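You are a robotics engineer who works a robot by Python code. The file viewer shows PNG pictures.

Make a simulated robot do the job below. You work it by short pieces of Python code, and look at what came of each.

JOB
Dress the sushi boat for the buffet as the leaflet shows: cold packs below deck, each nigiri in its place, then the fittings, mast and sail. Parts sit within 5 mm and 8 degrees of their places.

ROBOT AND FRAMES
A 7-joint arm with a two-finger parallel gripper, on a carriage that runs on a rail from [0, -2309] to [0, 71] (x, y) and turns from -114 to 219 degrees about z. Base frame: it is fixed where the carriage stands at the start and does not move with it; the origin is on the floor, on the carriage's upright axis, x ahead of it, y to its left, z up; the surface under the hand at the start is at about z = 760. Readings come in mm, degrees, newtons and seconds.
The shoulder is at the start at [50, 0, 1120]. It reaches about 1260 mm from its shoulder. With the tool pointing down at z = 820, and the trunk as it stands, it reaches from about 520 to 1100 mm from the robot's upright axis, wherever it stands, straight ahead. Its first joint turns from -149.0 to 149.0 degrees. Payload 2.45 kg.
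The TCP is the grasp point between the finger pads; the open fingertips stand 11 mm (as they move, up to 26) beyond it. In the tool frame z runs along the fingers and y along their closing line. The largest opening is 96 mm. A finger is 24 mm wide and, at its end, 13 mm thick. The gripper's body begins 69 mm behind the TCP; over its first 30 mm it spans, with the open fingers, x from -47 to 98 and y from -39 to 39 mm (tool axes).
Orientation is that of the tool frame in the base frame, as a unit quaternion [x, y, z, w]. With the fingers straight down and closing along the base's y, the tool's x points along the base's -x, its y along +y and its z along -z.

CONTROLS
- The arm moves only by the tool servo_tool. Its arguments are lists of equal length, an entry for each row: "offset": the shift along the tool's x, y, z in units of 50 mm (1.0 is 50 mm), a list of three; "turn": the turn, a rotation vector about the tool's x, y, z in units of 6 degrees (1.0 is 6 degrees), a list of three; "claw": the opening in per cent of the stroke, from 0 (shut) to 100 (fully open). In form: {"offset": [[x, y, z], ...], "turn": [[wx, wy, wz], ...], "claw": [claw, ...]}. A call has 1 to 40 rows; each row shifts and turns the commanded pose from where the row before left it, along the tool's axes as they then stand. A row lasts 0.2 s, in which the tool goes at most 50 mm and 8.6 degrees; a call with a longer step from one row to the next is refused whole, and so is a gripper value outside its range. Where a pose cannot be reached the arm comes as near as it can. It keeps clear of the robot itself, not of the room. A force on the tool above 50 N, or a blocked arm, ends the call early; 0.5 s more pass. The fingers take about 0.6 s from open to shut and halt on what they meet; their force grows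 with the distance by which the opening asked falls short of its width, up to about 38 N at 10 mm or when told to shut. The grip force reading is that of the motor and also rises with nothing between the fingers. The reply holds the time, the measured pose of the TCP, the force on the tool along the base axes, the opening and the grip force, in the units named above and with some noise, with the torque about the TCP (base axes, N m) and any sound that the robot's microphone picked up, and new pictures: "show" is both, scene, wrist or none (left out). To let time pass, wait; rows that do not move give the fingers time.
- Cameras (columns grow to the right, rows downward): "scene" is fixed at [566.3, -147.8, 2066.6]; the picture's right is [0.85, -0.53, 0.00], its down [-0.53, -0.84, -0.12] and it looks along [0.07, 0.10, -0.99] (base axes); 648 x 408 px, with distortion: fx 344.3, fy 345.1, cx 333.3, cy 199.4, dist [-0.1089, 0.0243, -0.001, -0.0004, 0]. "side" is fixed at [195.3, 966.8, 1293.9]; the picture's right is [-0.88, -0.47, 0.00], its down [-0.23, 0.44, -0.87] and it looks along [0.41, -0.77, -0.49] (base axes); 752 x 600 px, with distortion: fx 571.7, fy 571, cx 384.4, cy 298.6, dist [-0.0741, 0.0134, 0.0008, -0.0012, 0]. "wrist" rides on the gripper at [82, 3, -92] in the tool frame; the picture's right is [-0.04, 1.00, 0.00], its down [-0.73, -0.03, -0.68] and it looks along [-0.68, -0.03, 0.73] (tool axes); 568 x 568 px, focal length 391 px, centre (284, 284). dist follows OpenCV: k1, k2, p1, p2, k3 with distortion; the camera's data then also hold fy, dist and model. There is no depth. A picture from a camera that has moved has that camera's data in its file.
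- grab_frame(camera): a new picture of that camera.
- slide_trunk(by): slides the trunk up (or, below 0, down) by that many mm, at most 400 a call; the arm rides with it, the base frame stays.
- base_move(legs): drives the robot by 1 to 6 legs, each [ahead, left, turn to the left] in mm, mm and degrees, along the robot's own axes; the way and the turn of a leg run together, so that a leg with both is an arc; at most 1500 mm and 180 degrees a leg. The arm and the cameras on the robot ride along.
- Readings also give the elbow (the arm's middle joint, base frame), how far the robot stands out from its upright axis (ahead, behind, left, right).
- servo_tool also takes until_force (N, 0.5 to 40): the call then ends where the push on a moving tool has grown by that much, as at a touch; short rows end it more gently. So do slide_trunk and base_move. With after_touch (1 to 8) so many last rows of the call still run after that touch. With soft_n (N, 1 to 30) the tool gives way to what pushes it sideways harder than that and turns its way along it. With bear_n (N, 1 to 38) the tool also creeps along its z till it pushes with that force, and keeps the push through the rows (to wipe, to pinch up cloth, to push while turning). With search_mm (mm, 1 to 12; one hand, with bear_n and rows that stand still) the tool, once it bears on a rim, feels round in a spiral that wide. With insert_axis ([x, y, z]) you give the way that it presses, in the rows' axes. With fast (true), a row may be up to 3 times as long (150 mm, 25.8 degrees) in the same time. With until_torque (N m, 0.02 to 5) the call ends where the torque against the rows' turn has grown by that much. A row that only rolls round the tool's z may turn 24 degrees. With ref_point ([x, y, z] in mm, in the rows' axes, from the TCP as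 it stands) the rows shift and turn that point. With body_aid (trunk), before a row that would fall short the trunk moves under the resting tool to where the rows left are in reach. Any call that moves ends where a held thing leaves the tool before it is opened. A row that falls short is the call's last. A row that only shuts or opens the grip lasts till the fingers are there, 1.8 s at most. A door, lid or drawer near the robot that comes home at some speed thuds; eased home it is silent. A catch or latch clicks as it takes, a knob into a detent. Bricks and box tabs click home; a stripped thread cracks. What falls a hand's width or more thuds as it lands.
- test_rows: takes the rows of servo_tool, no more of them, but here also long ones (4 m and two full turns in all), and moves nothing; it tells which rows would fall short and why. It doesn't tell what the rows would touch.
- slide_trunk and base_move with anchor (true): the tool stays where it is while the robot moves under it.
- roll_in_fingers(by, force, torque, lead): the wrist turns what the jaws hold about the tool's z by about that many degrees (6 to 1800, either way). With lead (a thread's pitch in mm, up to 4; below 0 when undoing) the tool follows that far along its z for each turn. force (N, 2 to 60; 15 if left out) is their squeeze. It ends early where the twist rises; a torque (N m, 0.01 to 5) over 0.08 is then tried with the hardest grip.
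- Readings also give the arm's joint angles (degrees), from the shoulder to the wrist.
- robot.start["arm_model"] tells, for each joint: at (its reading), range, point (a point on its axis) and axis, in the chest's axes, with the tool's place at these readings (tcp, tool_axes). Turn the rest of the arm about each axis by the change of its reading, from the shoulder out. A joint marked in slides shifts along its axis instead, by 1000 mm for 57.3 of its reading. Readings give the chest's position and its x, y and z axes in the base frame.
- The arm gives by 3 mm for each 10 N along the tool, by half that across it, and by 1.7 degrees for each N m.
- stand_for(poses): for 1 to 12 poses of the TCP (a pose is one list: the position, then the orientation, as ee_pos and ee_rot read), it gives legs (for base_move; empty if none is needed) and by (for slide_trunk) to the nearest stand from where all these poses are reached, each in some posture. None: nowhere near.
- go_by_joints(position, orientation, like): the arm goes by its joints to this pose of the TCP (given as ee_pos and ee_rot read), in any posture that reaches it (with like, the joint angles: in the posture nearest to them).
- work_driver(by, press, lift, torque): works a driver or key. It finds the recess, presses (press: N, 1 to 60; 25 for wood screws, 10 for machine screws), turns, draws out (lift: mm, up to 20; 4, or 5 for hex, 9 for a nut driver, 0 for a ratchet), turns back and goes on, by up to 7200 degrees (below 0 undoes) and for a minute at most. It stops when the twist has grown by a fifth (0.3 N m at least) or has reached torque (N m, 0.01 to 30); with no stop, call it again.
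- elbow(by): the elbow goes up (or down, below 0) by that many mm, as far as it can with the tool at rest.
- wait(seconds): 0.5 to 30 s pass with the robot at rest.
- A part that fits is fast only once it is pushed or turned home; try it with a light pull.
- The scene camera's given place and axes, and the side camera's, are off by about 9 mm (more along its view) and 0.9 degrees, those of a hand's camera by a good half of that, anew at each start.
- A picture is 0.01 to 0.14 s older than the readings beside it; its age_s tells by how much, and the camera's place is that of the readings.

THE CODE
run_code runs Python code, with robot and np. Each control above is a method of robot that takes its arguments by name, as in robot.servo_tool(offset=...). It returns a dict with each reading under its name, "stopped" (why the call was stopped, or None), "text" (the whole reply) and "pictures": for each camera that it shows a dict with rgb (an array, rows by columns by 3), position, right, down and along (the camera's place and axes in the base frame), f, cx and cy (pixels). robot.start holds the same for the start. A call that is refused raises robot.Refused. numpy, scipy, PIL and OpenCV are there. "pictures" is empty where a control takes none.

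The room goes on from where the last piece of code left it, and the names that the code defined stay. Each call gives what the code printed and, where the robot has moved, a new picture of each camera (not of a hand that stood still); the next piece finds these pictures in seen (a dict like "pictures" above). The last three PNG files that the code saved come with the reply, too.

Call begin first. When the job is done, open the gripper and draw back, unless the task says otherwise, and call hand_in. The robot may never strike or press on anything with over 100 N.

Request:
begin()

```text
The code runs in /workdir/runs/start0.
time: 0.0
ee_pos: [640.3, 36.5, 1047.9]
ee_rot: [0.0, 1.0, 0.0, 0.0]
force: [-0.2, -0.7, -0.3]
moment: [0.0, -0.03, 0.0]
grip_width: 96.1
gripper_force: 0.1
joint angles: [-3.5, 103.6, 4.3, 4.2, 0.0, -103.6, 3.5]
elbow: [543.0, 28.2, 1239.4]
trunk travel left (down, up): [-625.0, 85.0]
robot x, y, heading: [-2.1, -0.7, 0.2]
stands out: [687.0, 267.0, 298.0, 2519.0]
chest position: [-0.5, 0.8, 1120.4]
chest axes: [[1.0, 0.0, 0.0], [0.0, 1.0, 0.0], [0.0, 0.0, 1.0]]
at 0 s; pictures: scene, wrist, side
```

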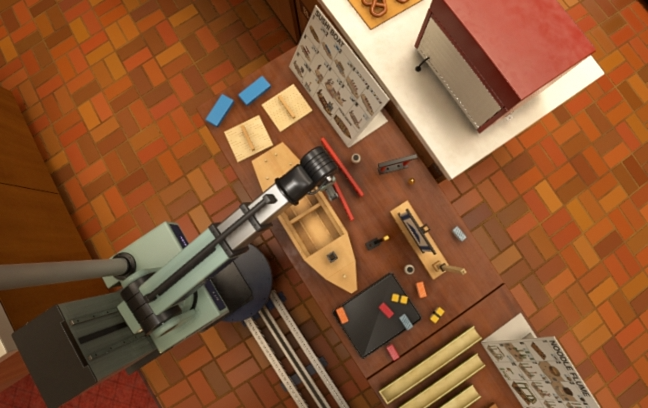

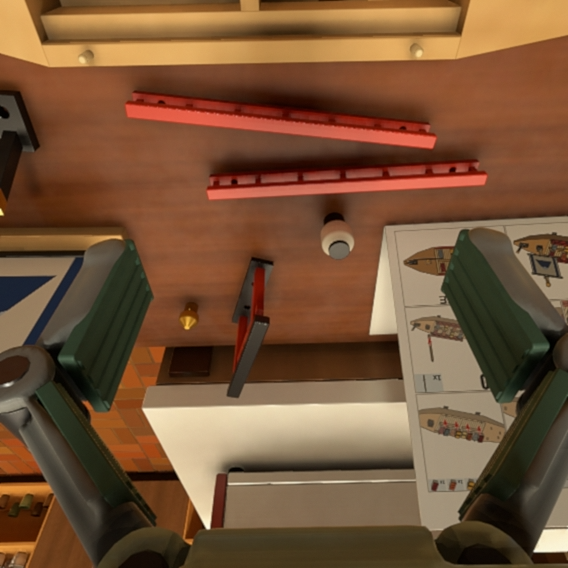

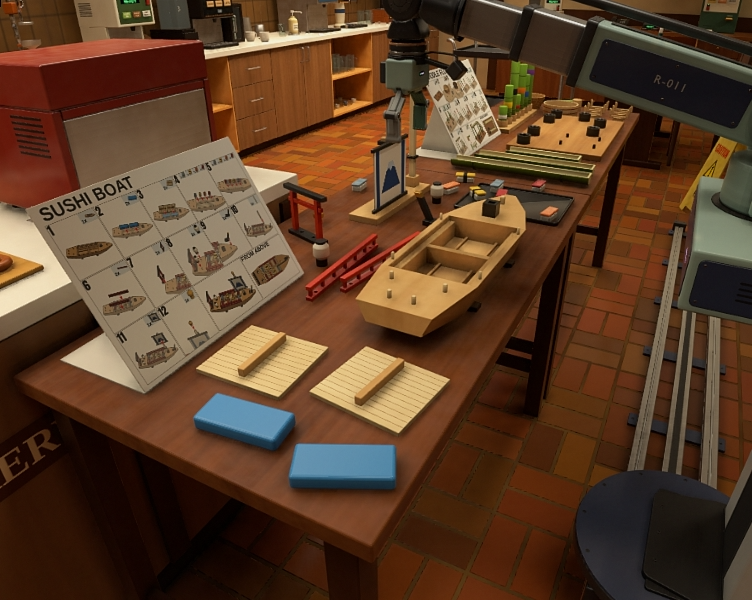

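```python
import numpy as np, cv2, os, json
from PIL import Image
s=robot.start
for k,v in s.items():
    if k not in('pictures',): print(k, v)
for c,p in s['pictures'].items():
    print(c,{k:(v if k!='rgb' else v.shape) for k,v in p.items()})
print(os.getcwd(), os.listdir('.'))
def save(name,img,scale=1,crop=None):
    if crop is not None:
        x0,y0,x1,y1=crop; img=img[y0:y1,x0:x1]
    if scale!=1: img=cv2.resize(img,None,fx=scale,fy=scale,interpolation=cv2.INTER_CUBIC)
    Image.fromarray(np.ascontiguousarray(img).astype(np.uint8)).save(name)
save('a.png',s['pictures']['scene']['rgb'],4,(190,0,520,408))
save('b.png',s['pictures']['side']['rgb'],4,(10,120,330,410))
```

```text
stopped None
text time: 0.0
ee_pos: [640.3, 36.5, 1047.9]
ee_rot: [0.0, 1.0, 0.0, 0.0]
force: [-0.2, -0.7, -0.3]
moment: [0.0, -0.03, 0.0]
grip_width: 96.1
gripper_force: 0.1
joint angles: [-3.5, 103.6, 4.3, 4.2, 0.0, -103.6, 3.5]
elbow: [543.0, 28.2, 1239.4]
trunk travel left (down, up): [-625.0, 85.0]
robot x, y, heading: [-2.1, -0.7, 0.2]
stands out: [687.0, 267.0, 298.0, 2519.0]
chest position: [-0.5, 0.8, 1120.4]
chest axes: [[1.0, 0.0, 0.0], [0.0, 1.0, 0.0], [0.0, 0.0, 1.0]]
time 0.0
ee_pos [640.3, 36.5, 1047.9]
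ee_rot [0.0, 1.0, 0.0, 0.0]
force [-0.2, -0.7, -0.3]
moment [0.0, -0.03, 0.0]
grip_width 96.1
gripper_force 0.1
joint angles [-3.5, 103.6, 4.3, 4.2, 0.0, -103.6, 3.5]
elbow [543.0, 28.2, 1239.4]
trunk travel left (down, up) [-625.0, 85.0]
robot x, y, heading [-2.1, -0.7, 0.2]
stands out [687.0, 267.0, 298.0, 2519.0]
chest position [-0.5, 0.8, 1120.4]
chest axes [[1.0, 0.0, 0.0], [0.0, 1.0, 0.0], [0.0, 0.0, 1.0]]
arm_model {'at': [-3.53, 103.59, 4.27, 4.24, -0.01, -103.59, 3.53], 'range': [[-147.0, 147.0], [38.0, 138.0], [0.0, 17.0], [0.0, 17.0], [-164.0, 164.0], [-115.0, 115.0], [-172.0, 172.0]], 'point': [[50.0, 0.0, -130.0], [50.0, 0.0, 0.0], [452.2, 24.8, 97.4], [543.4, 30.4, 119.5], [543.4, 30.4, 119.5], [640.5, 36.4, 143.0], [640.5, 36.4, 78.0]], 'axis': [[0.0, 0.0, -1.0], [0.0615, -0.9981, 0.0], [0.9702, 0.0598, 0.2349], [0.9702, 0.0598, 0.2349], [0.9702, 0.0598, 0.2349], [0.0615, -0.9981, 0.0001], [0.0, -0.0001, -1.0]], 'slides': [False, False, True, True, False, False, False], 'tcp': [640.5, 36.4, -73.6], 'tool_axes': [[-1.0, 0.0001, 0.0], [0.0001, 1.0, -0.0001], [0.0, -0.0001, -1.0]]}
scene {'position': array([ 566.3, -147.8, 2066.6]), 'right': array([ 0.8455, -0.5341,  0.    ]), 'down': array([-0.53  , -0.8391, -0.1225]), 'along': array([ 0.0654,  0.1035, -0.9925]), 'f': 344.3, 'cx': 333.3, 'cy': 199.4, 'fy': 345.1, 'dist': array([-0.1089,  0.0243, -0.001 , -0.0004,  0.    ]), 'model': 'radial', 'age_s': 0.089, 'rgb': (408, 648, 3)}
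wrist {'position': array([ 558.7,   40.1, 1138.8]), 'right': array([3.940e-02, 9.992e-01, 4.000e-04]), 'down': array([ 0.7333, -0.0292,  0.6794]), 'along': array([ 0.6788, -0.0265, -0.7338]), 'f': 391.4, 'cx': 284.0, 'cy': 284.0, 'age_s': 0.097, 'rgb': (568, 568, 3)}
side {'position': array([ 195.3,  966.8, 1293.9]), 'right': array([-0.8832, -0.4691,  0.    ]), 'down': array([-0.2314,  0.4357, -0.8699]), 'along': array([ 0.408 , -0.7682, -0.4933]), 'f': 571.7, 'cx': 384.4, 'cy': 298.6, 'fy': 571.0, 'dist': array([-0.0741,  0.0134,  0.0008, -0.0012,  0.    ]), 'model': 'radial', 'age_s': 0.101, 'rgb': (600, 752, 3)}
/workdir/runs/start0 ['now.json', '.link', '.new', '.mark', '.shown', 'printed.txt', 'pics']
at 0 s; pictures: a.png, b.png
```

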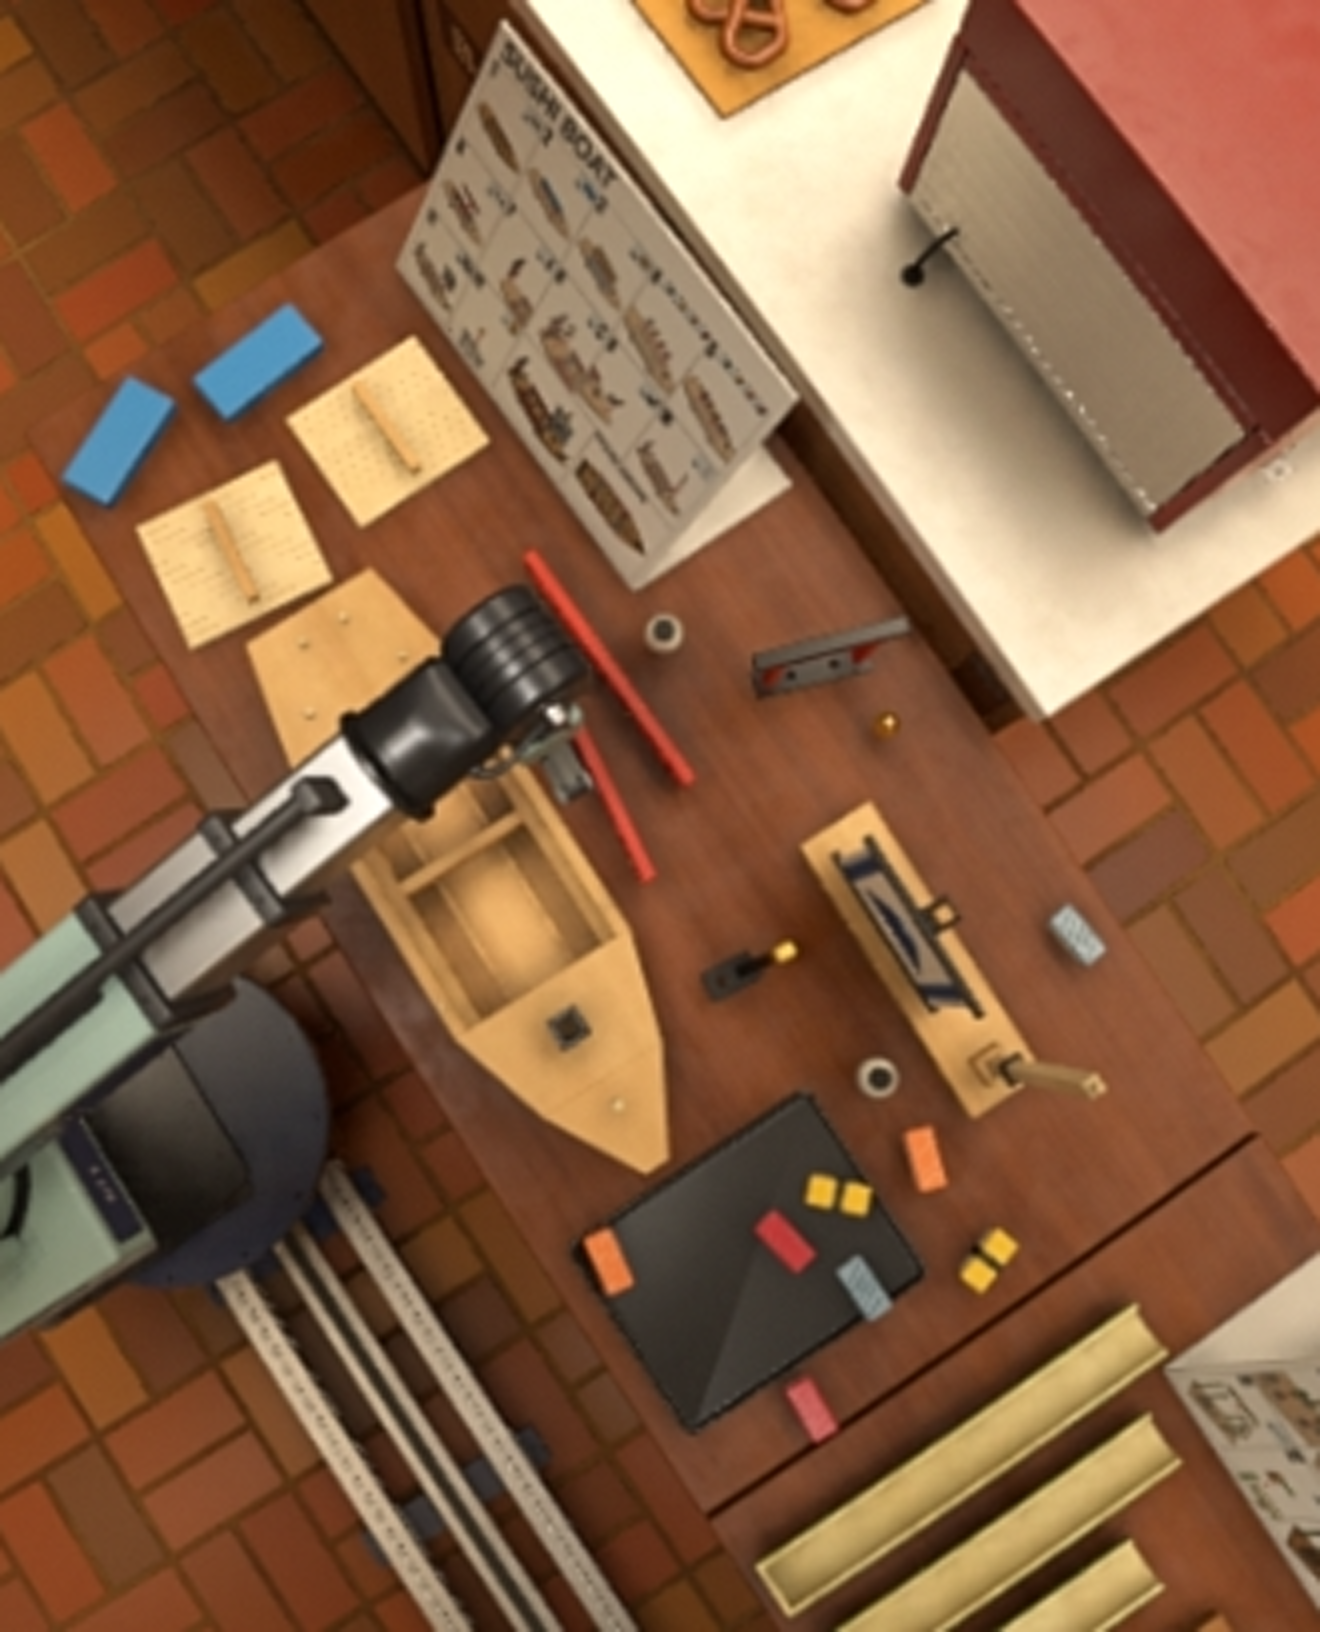

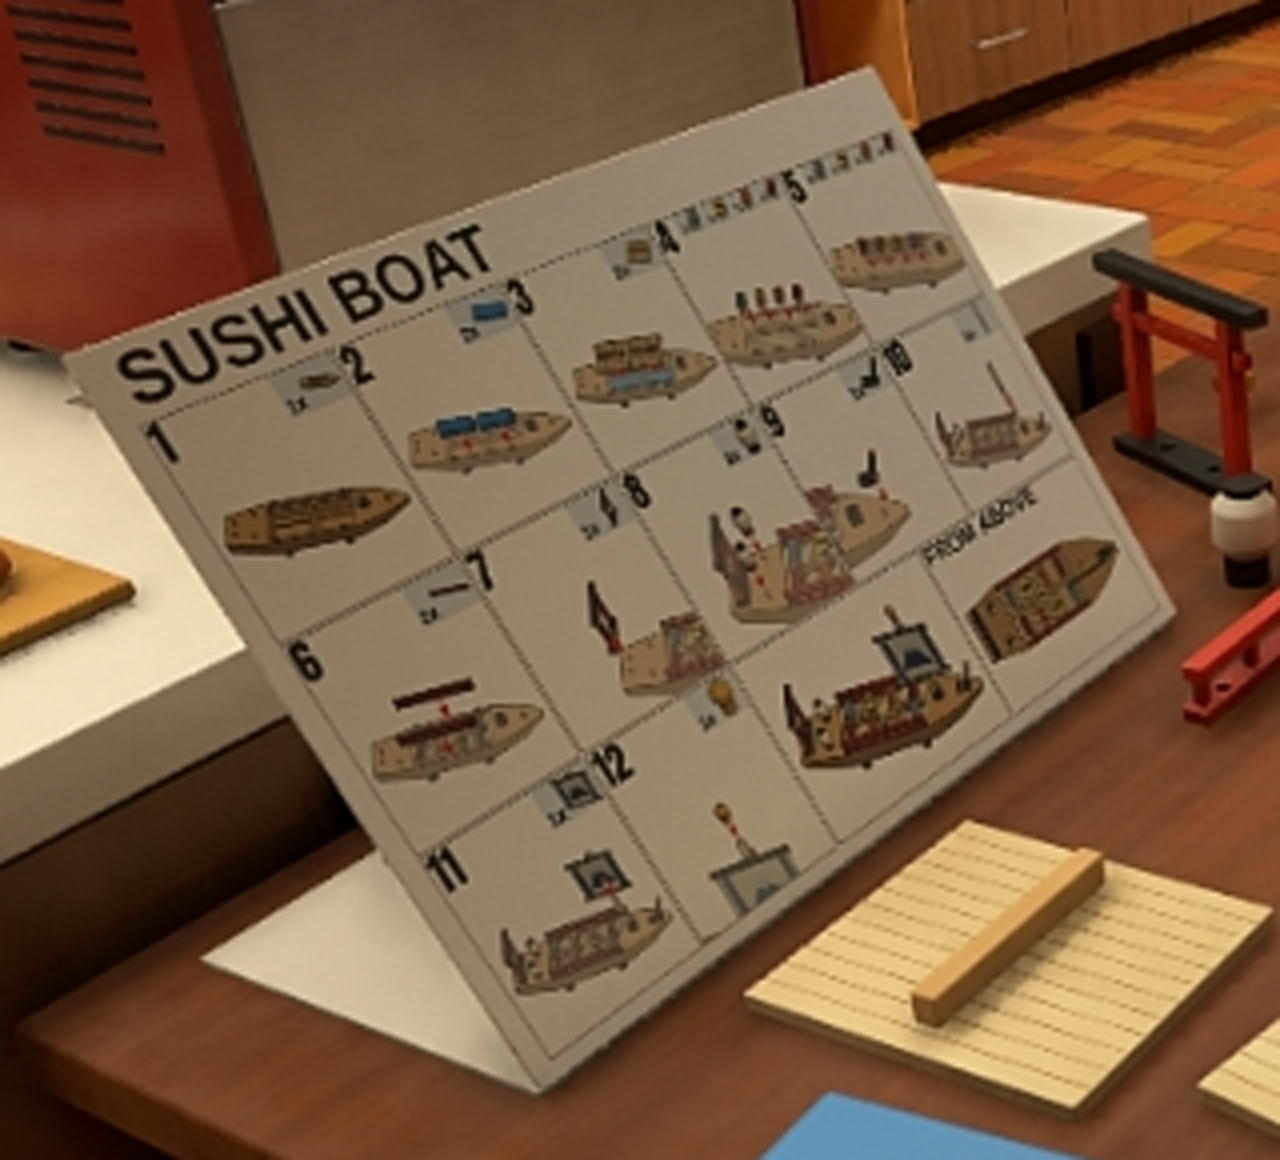

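```python
lib = r'''
import numpy as np, cv2, os, json, time, pickle
from PIL import Image
from scipy.spatial.transform import Rotation as Rot
from scipy.optimize import least_squares
np.set_printoptions(precision=2,suppress=True,linewidth=160)
def save(name,img,scale=1,crop=None,rot=False):
    if crop is not None:
        x0,y0,x1,y1=[int(round(c)) for c in crop]; img=img[max(y0,0):y1,max(x0,0):x1]
    if scale!=1: img=cv2.resize(np.ascontiguousarray(img),None,fx=scale,fy=scale,interpolation=cv2.INTER_CUBIC)
    if rot: img=img[::-1,::-1]
    Image.fromarray(np.ascontiguousarray(img).astype(np.uint8)).save(name)
def KD(p):
    K=np.array([[p['f'],0,p['cx']],[0,p.get('fy',p['f']),p['cy']],[0,0,1.]])
    return K,np.array(p.get('dist',np.zeros(5)),float)
def RC(p):
    R=np.array([p['right'],p['down'],p['along']],float)
    u,_,vt=np.linalg.svd(R); return u@vt
def ray(p,uv):
    K,D=KD(p); uv=np.array(uv,float).reshape(-1,1,2)
    n=cv2.undistortPointsIter(uv,K,D,None,None,(3,50,1e-9)).reshape(-1,2) if hasattr(cv2,'undistortPointsIter') else cv2.undistortPoints(uv,K,D).reshape(-1,2)
    d=np.c_[n,np.ones(len(n))]@RC(p)
    return d/np.linalg.norm(d,axis=1,keepdims=True)
def onz(p,uv,z):
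    d=ray(p,uv); o=np.array(p['position'],float)
    P=o+d*((z-o[2])/d[:,2])[:,None]
    return P[0] if np.ndim(uv)==1 else P
def proj(p,P):
    K,D=KD(p); P0=np.array(P,float); Q=(P0.reshape(-1,3)-p['position'])@RC(p).T
    x=Q[:,0]/Q[:,2]; y=Q[:,1]/Q[:,2]; r2=x*x+y*y
    k=1+D[0]*r2+D[1]*r2*r2+D[4]*r2**3
    xd=x*k+2*D[2]*x*y+D[3]*(r2+2*x*x); yd=y*k+D[2]*(r2+2*y*y)+2*D[3]*x*y
    uv=np.c_[K[0,0]*xd+K[0,2],K[1,1]*yd+K[1,2]]
    return uv[0] if P0.ndim==1 else uv
def tri(obs):
    A=np.zeros((3,3));b=np.zeros(3)
    for p,uv in obs:
        d=ray(p,uv)[0]; M=np.eye(3)-np.outer(d,d); A+=M; b+=M@p['position']
    P=np.linalg.solve(A,b)
    return P,np.array([proj(p,P)-np.array(uv) for p,uv in obs])
'''
open('lib.py','w').write(lib); exec(lib)
sc=s['pictures']['scene']; sd=s['pictures']['side']; w0=s['pictures']['wrist']
def A(u,v): return (190+(u+.5)/4-.5,(v+.5)/4-.5)
for n,uv,z in [('pack1',A(118,440),780),('pack2',A(258,362),780),('deck1',A(233,553),775),('deck2',A(388,430),775),('bow',A(658,1166),830),('sternL',A(248,645),830),('sternR',A(370,570),830),
  ('leafBL',A(397,265),760),('leafBR',A(637,588),760),('lant1',A(664,632),800),('lant2',A(877,1078),800),('torii',A(810,678),765),('finial',A(886,724),770),('prow',A(735,975),765),('stand0',A(838,825),770),('stand1',A(1005,1095),770),
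  ('n_or1',A(608,1262),785),('n_red1',A(785,1240),785),('n_y1',A(839,1196),785),('n_b1',A(864,1288),785),('n_or2',A(925,1158),780),('n_y2',A(990,1260),780),('n_red2',A(811,1410),780),('n_b2',A(1076,936),780),('tabcorner',A(28,435),760),('tab2',A(708,1512),760),('tab3',A(1256,1136),760)]:
    print(n,onz(sc,uv,z))
print('leaf TL',tri([(sc,A(505,22)),(sd,(26,208))]))
print('leaf TR',tri([(sc,A(797,400)),(sd,(227,137))]))
print('leaf BL',tri([(sc,A(397,265)),(sd,(145,393))]))
print('leaf BR',tri([(sc,A(637,588)),(sd,(304,273))]))
print('masttop', onz(sc,A(1093,1085),1000))
```

```text
pack1 [459.38 530.51 780.  ]
pack2 [618.09 524.58 780.  ]
deck1 [498.43 368.95 775.  ]
deck2 [691.16 394.62 775.  ]
bow [ 535.99 -333.67  830.  ]
sternL [469.01 263.32 830.  ]
sternR [601.3  263.36 830.  ]
leafBL [791.89 549.26 760.  ]
leafBR [814.56 131.22 760.  ]
lant1 [805.48  73.21 800.  ]
lant2 [ 746.43 -379.72  800.  ]
torii [907.2  -34.05 765.  ]
finial [ 943.35 -111.02  770.  ]
prow [ 690.74 -233.26  765.  ]
stand0 [ 850.1  -167.16  770.  ]
stand1 [ 844.18 -464.72  770.  ]
n_or1 [ 449.83 -389.18  785.  ]
n_red1 [ 596.86 -459.8   785.  ]
n_y1 [ 660.26 -453.36  785.  ]
n_b1 [ 634.36 -536.1   785.  ]
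n_or2 [ 746.85 -469.27  780.  ]
n_y2 [ 746.89 -581.    780.  ]
n_red2 [ 533.79 -604.24  780.  ]
n_b2 [ 982.06 -376.67  780.  ]
tabcorner [382.17 597.29 760.  ]
tab2 [ 402.38 -638.67  760.  ]
tab3 [1031.47 -635.8   760.  ]
leaf TL (array([ 945.61,  561.37, 1027.04]), array([[ 0.29, -3.12],
       [ 7.57,  3.26]]))
leaf TR (array([ 963.28,  142.11, 1027.61]), array([[ 0.98, -2.64],
       [ 4.46,  1.71]]))
leaf BL (array([798.83, 554.03, 765.31]), array([[ 0.7 , -2.4 ],
       [ 6.86,  1.65]]))
leaf BR (array([817.28, 131.94, 768.63]), array([[ 0.59, -1.12],
       [ 2.38,  0.54]]))
masttop [ 857.68 -440.43 1000.  ]
at 0 s; pictures: none, as the robot has not moved
```

```python
lib2 = r'''
R0=np.diag([-1.,1,-1])
def Rz(a): return Rot.from_euler('z',a,degrees=True).as_matrix()
def Ry(a): return Rot.from_euler('y',a,degrees=True).as_matrix()
def Rx(a): return Rot.from_euler('x',a,degrees=True).as_matrix()
def ori(yaw=0,pitch=0,roll=0): return Rz(yaw)@Rx(roll)@Ry(-pitch)@R0
class St: pass
S=St(); S.last=robot.start; S.claw=100.; S.pics={}
def upd(r):
    if 'ee_pos' in r: S.last=r
    return r
def pos(): return np.array(S.last['ee_pos'],float)
def rot(): return Rot.from_quat(S.last['ee_rot']).as_matrix()
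def ypr(R=None):
    R=rot() if R is None else R
    e=Rot.from_matrix(R@R0.T).as_euler('ZXY',degrees=True); return np.array([e[0],-e[2],e[1]])
def brief(r=None,tag=''):
    r=r or S.last
    print(tag,'t',r['time'],'pos',r['ee_pos'],'ypr',ypr(Rot.from_quat(r['ee_rot']).as_matrix()),'F',r['force'],'M',r['moment'],'w',r['grip_width'],'gf',r['gripper_force'],'stop',r['stopped'])
    known=('time','ee_pos','ee_rot','force:','moment','grip_width','gripper_force','joint angles','elbow','trunk travel','robot x','stands out','chest')
    for l in r['text'].split('\n'):
        if l.strip() and not l.startswith(known): print('    >',l)
def mkrows(way,p0=None,Ra=None,step=30,astep=7):
    p=pos() if p0 is None else np.array(p0,float); R=rot() if Ra is None else Ra
    off=[];turn=[]
    for P,Rt in way:
        P=np.array(P,float); Rt=R if Rt is None else Rt
        rv=Rot.from_matrix(R.T@Rt).as_rotvec(); a=np.degrees(np.linalg.norm(rv)); d=P-p
        n=max(1,int(np.ceil(np.linalg.norm(d)/step-1e-6)),int(np.ceil(a/astep-1e-6)))
        dR=Rot.from_rotvec(rv/n).as_matrix()
        for i in range(n):
            off.append((R.T@d/n/50).tolist()); turn.append((np.degrees(rv)/n/6).tolist()); R=R@dR
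        p=P
    return off,turn
def go(P=None,R=None,claw=None,step=30,astep=7,via=(),hold=0,q=False,**kw):
    P=pos() if P is None else P
    if claw is not None: S.claw=float(claw)
    off,turn=mkrows(list(via)+[(P,R)],step=step,astep=astep)
    off+=[[0,0,0]]*hold; turn+=[[0,0,0]]*hold
    for i in range(0,len(off),40):
        o=off[i:i+40]; r=upd(robot.servo_tool(offset=o,turn=turn[i:i+40],claw=[S.claw]*len(o),**kw))
        if r['stopped']: break
    if not q or r['stopped']: brief(r)
    return r
def test(P,R,via=()):
    off,turn=mkrows(list(via)+[(P,R)],step=200,astep=30)
    r=robot.test_rows(offset=off,turn=turn,claw=[S.claw]*len(off)); return r['text']
def grip(c,n=1,q=False):
    S.claw=float(c); r=upd(robot.servo_tool(offset=[[0,0,0]]*n,turn=[[0,0,0]]*n,claw=[S.claw]*n))
    if not q: brief(r)
    return r
def wait(t=0.5,q=True):
    r=upd(robot.wait(seconds=t))
    if not q: brief(r)
    return r
def snap(name=None,cam='wrist',n=1):
    ims=[]
    for i in range(n):
        r=robot.grab_frame(camera=cam); p=dict(r['pictures'][cam]); ims.append(p['rgb'].astype(np.float32))
    p['rgb']=np.clip(np.mean(ims,0)+.5,0,255).astype(np.uint8)
    p['tcp']=pos(); p['R']=rot()
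    if name: S.pics[name]=p
    return p
'''
open('lib2.py','w').write(lib2); exec(lib2)
print(test([726,345,982],ori(0,17)))
r=go([726,345,990],ori(0,17),via=[([660,200,1048],ori(0,8))])
wait(0.5)
r=robot.grab_frame(camera='wrist'); print(r.keys(), r['text'])
p=snap('L0',n=3)
save('a.png',p['rgb'],2,rot=True)
```

```text
every row is in reach
 t 3.0 pos [725.2, 345.3, 986.2] ypr [-0.11 16.8   0.02] F [-0.4, -0.4, -0.1] M [0.01, -0.02, 0.0] w 96.1 gf 0.1 stop None
    > joints allow a turn about the tool's z of: [140.0, -200.0]
dict_keys(['stopped', 'text', 'taken', 'pictures']) taken
at 4 s; pictures: scene, wrist, side, a.png
```

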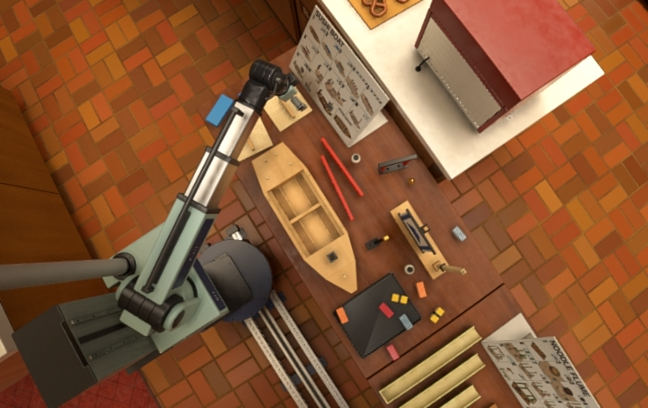

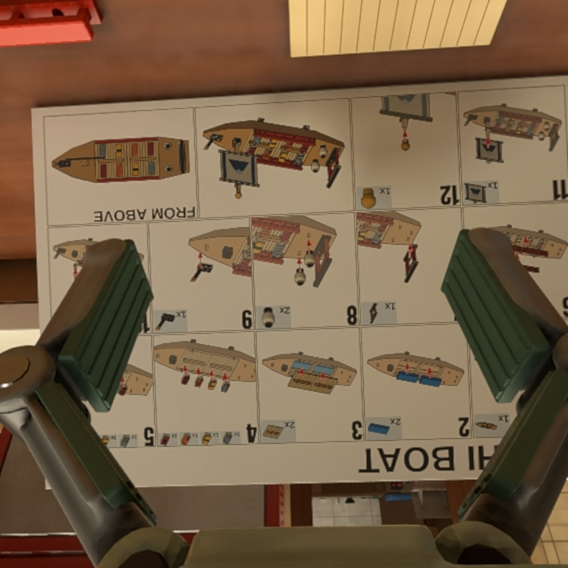

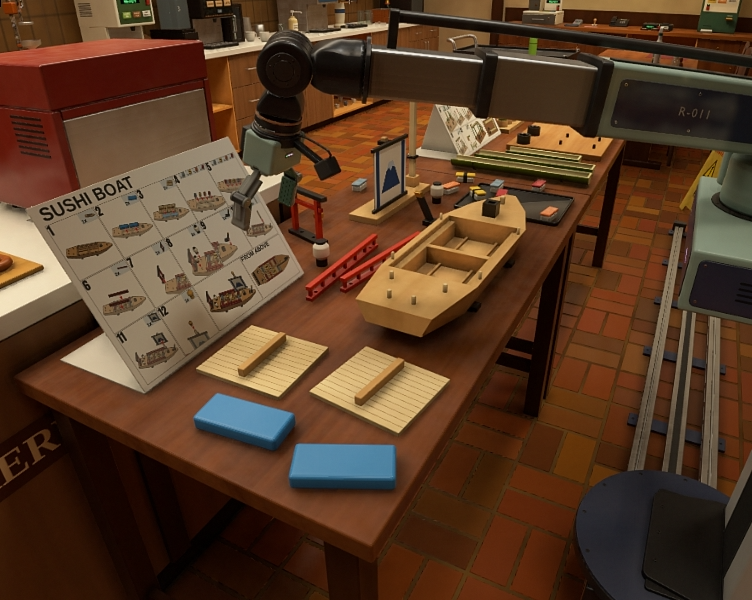

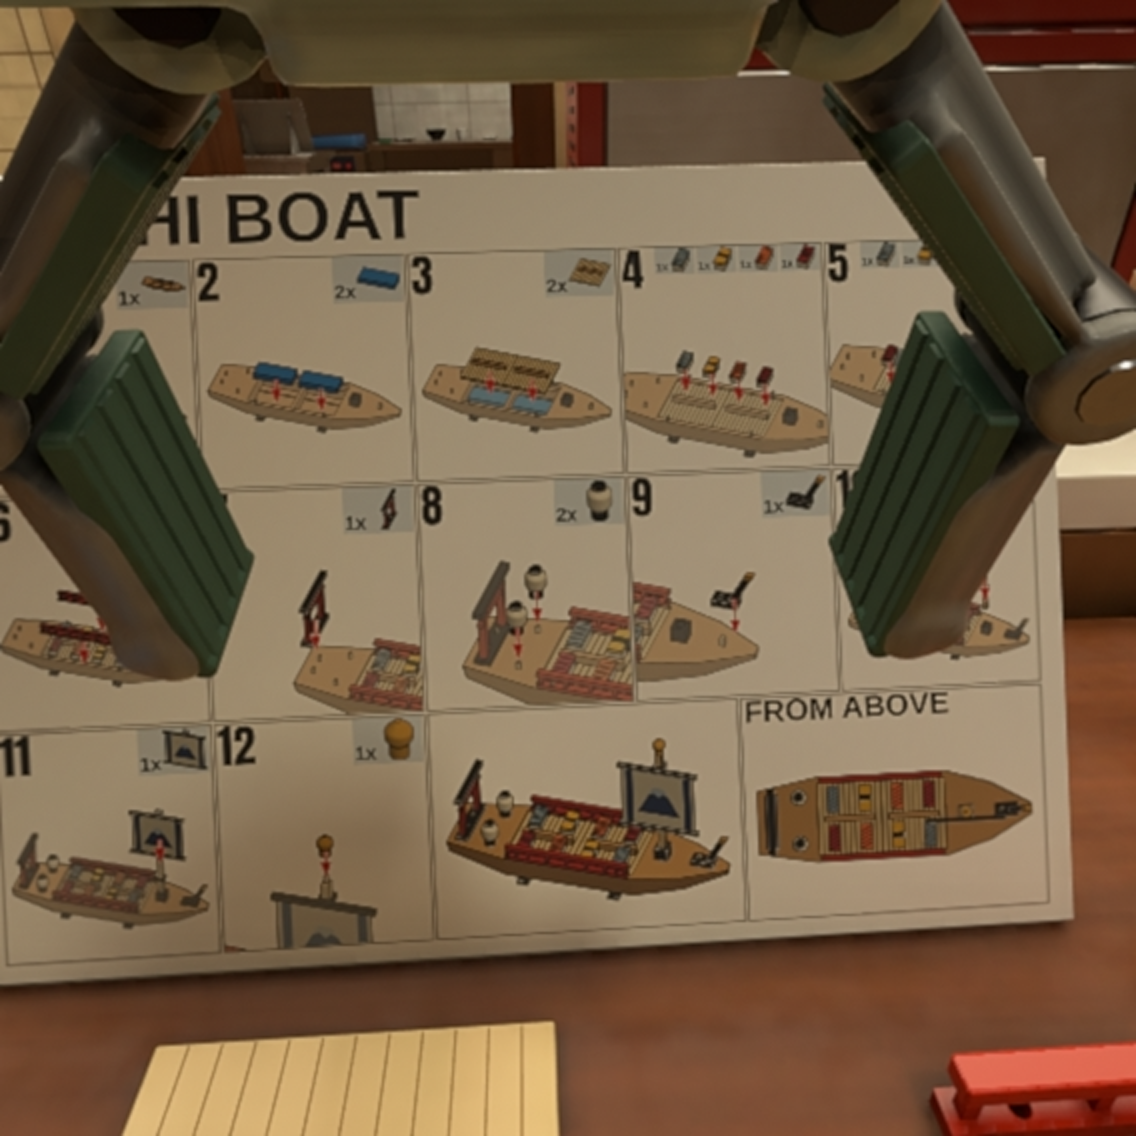

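```python
brief()
p=S.pics['L0']
print(p['position'],p['tcp'])
print(onz(p,(32,107),760), onz(p,(567,75),760))
nrm=np.array([-0.87,0,0.49])
def leafview(y,sv,dist,pitch=17):
    # sv: distance up the slope
    base=np.array([817-(y-132)*0.045,y,762])+sv*np.array([0.49,0,0.87])
    return base+(dist-123)*nrm
r=go(leafview(215,120,215),ori(0,17)); wait(0.5,q=False)
p=snap('L1',n=3); save('a.png',p['rgb'],2,rot=True)
```

```text
t 3.6 pos [724.8, 345.0, 986.3] ypr [-0.1  16.8   0.13] F [0.6, 0.2, -0.5] M [-0.02, -0.03, -0.01] w 96.1 gf 0.0 stop None
    > mean force: [-0.11, 0.17, 0.14]
[ 620.2  348.  1053. ] [724.8 345.  986.3]
[816.48 135.63 760.  ] [808.89 565.48 760.  ]
 t 5.3 pos [796.4, 212.5, 912.3] ypr [ 0.1  17.02 -0.13] F [-0.1, 0.2, 1.0] M [-0.03, -0.01, -0.03] w 96.1 gf 0.0 stop None
    > joints allow a turn about the tool's z of: [150.0, -190.0]
 t 5.8 pos [796.3, 212.2, 912.1] ypr [-0.03 17.14 -0.23] F [-0.9, 0.0, -0.7] M [0.02, -0.02, 0.0] w 96.1 gf 0.0 stop None
    > mean force: [0.09, -0.1, -0.21]
at 6 s; pictures: scene, wrist, side, a.png
```

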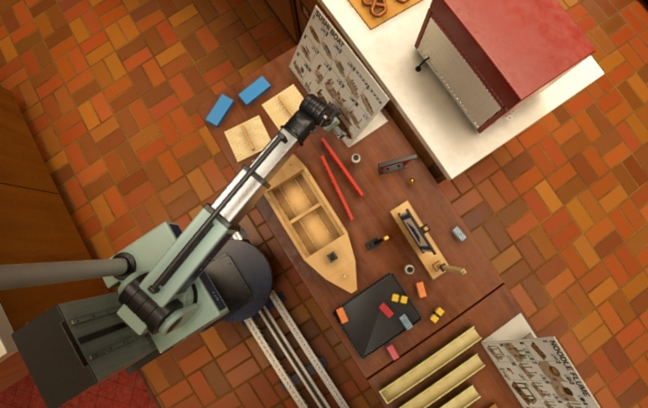

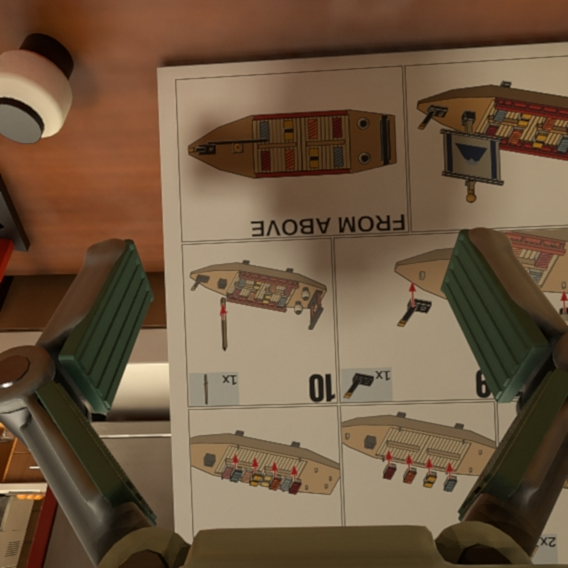

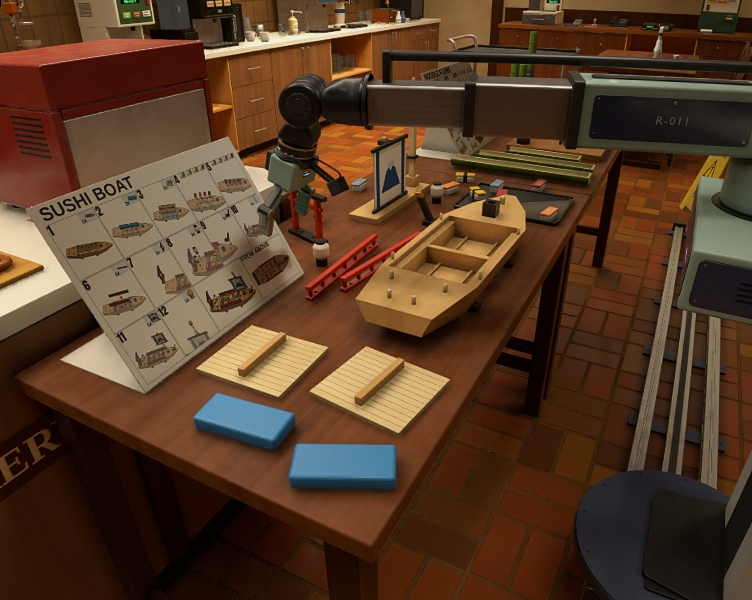

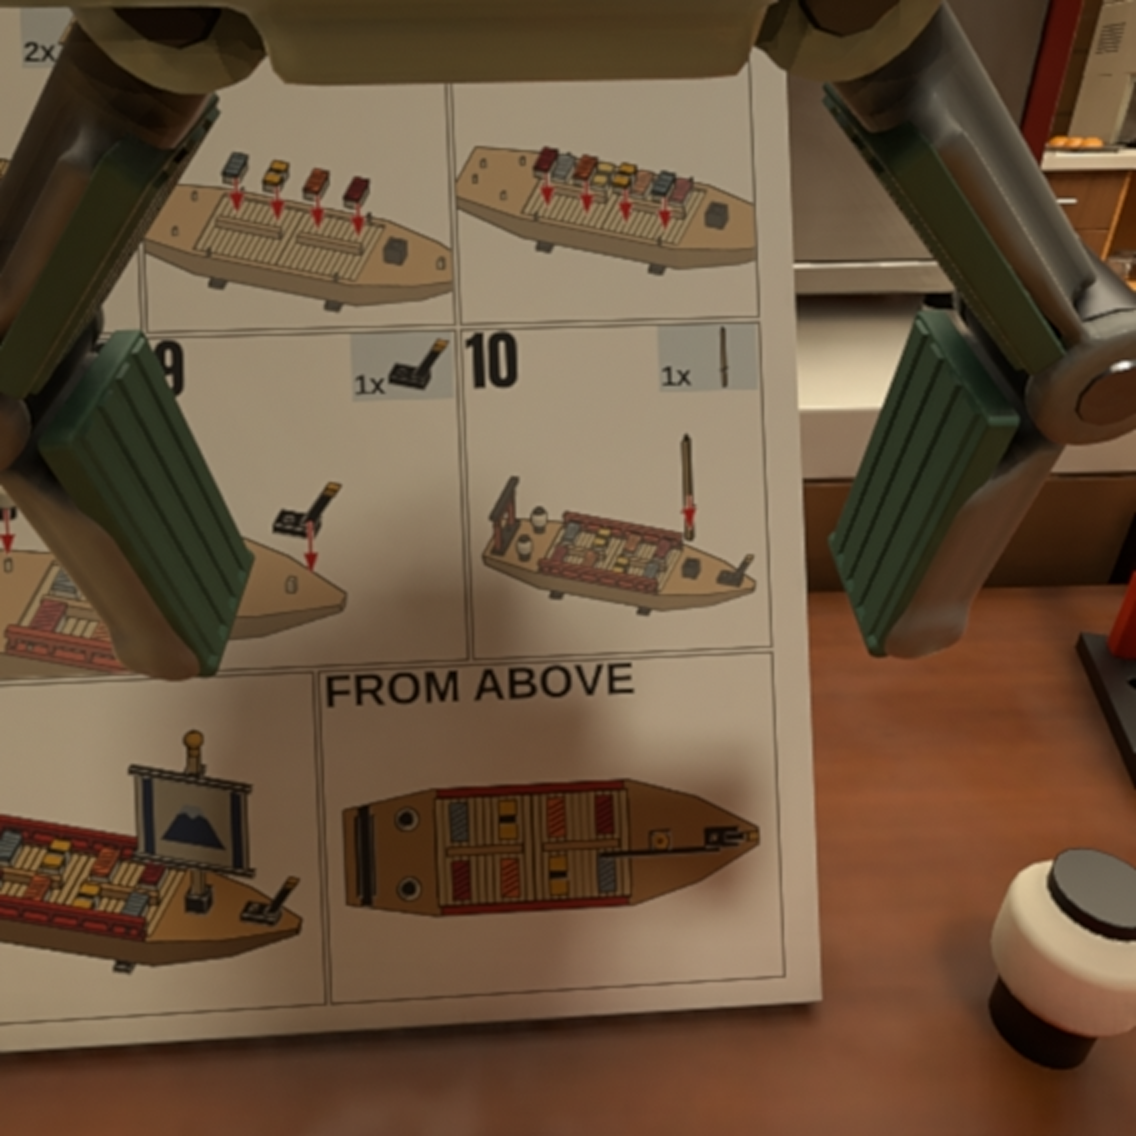

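```python
def match(pa,pb,maska=None,maskb=None,up=2):
    sift=cv2.SIFT_create(contrastThreshold=0.02)
    def f(p,m):
        g=cv2.resize(cv2.cvtColor(p['rgb'],cv2.COLOR_RGB2GRAY),None,fx=up,fy=up,interpolation=cv2.INTER_CUBIC)
        mm=None if m is None else cv2.resize(m,None,fx=up,fy=up,interpolation=cv2.INTER_NEAREST)
        k,d=sift.detectAndCompute(g,mm); return (np.array([x.pt for x in k])+.5)/up-.5,d
    ka,da=f(pa,maska); kb,db=f(pb,maskb)
    m=cv2.BFMatcher().knnMatch(da,db,k=2); g=[a for a,b in m if a.distance<0.75*b.distance]
    return ka[[x.queryIdx for x in g]],kb[[x.trainIdx for x in g]]
fm=np.full((568,568),255,np.uint8)
cv2.fillPoly(fm,[np.array([(0,335),(40,335),(85,240),(138,232),(160,295),(112,415),(165,520),(435,520),(490,410),(435,290),(460,222),(515,225),(568,300),(568,568),(0,568)])],0)
a,b=match(S.pics['L0'],S.pics['L1'],fm,fm)
H,inl=cv2.findHomography(a,b,cv2.RANSAC,1.5); inl=inl.ravel()>0; print(len(a),inl.sum())
T=[tri([(S.pics['L0'],x),(S.pics['L1'],y)]) for x,y in zip(a[inl],b[inl])]
P=np.array([t[0] for t in T]); print('resid',np.mean([t[1] for t in T],0))
c=P.mean(0); n=np.linalg.svd(P-c)[2][2]; n*=np.sign(n[2]); print(c,n,np.std((P-c)@n))
LC,LN=c,n
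print(tri([(S.pics['L0'],(32,107)),(S.pics['L1'],(157.5,67.5))]))
```

```text
494 205
resid [[ 0.1   0.24]
 [-0.04 -0.36]]
[854.39 258.34 858.87] [-0.86  0.01  0.51] 0.6068920051376773
(array([807.62, 146.6 , 775.35]), array([[ 0.88,  1.63],
       [-0.93, -2.58]]))
at 6 s; pictures: none, as the robot has not moved
```

```python
def onplane(p,uv,c,n):
    d=ray(p,uv); o=p['position']; t=((c-o)@n)/(d@n); P=o+d*t[:,None]
    return P[0] if np.ndim(uv)==1 else P
p=S.pics['L1']
tv=onplane(p,(292,145),LC,LN); print(tv)
LU=np.cross([0,1,0],LN)*1; LU/=np.linalg.norm(LU); LU*=np.sign(LU[2]); LR=np.cross(LU,LN); print(LU,LR)
def lv(pt,dist=165,up=10): return pt+LN*(dist-123)+LU*up
r=go(lv(tv),ori(0,17),step=15); wait(0.5,q=False)
p=snap('L2',n=6)
def rect(p,pt,w,h,sc=10):
    u,v=np.meshgrid((np.arange(int(w*sc))+.5)/sc-w/2,h/2-(np.arange(int(h*sc))+.5)/sc)
    P=pt+u[...,None]*LR+v[...,None]*LU
    uv=proj(p,P.reshape(-1,3)).reshape(u.shape+(2,)).astype(np.float32)
    return cv2.remap(p['rgb'],uv[...,0],uv[...,1],cv2.INTER_CUBIC)
def gam(im,g=0.7,k=1.2): return np.clip(255*k*(im/255.)**g,0,255).astype(np.uint8)
save('a.png',gam(rect(p,tv,110,60,14)))
r=go(lv(tv-LR*105),ori(0,17),step=15); wait(0.5)
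p=snap('L3',n=6); save('b.png',gam(rect(p,tv-LR*105,110,80,14)))
```

```text
[828.33 216.33 815.67]
[ 0.51 -0.    0.86] [-0.01 -1.    0.01]
 t 7.4 pos [794.8, 220.1, 847.4] ypr [-0.03 17.14 -0.23] F [0.1, -0.5, 0.3] M [0.0, 0.0, 0.0] w 96.1 gf 0.1 stop None
    > joints allow a turn about the tool's z of: [150.0, -190.0]
 t 7.9 pos [795.5, 220.3, 848.7] ypr [-0.03 17.14 -0.23] F [0.7, -0.4, -0.4] M [0.02, 0.01, -0.04] w 96.1 gf 0.0 stop None
    > mean force: [0.03, 0.05, 0.36]
 t 9.9 pos [798.1, 321.8, 844.5] ypr [-0.   16.68  0.  ] F [-0.7, 0.4, 0.4] M [0.01, -0.03, 0.04] w 96.1 gf 0.1 stop None
    > joints allow a turn about the tool's z of: [140.0, -190.0]
at 10 s; pictures: scene, wrist, side, a.png, b.png
```

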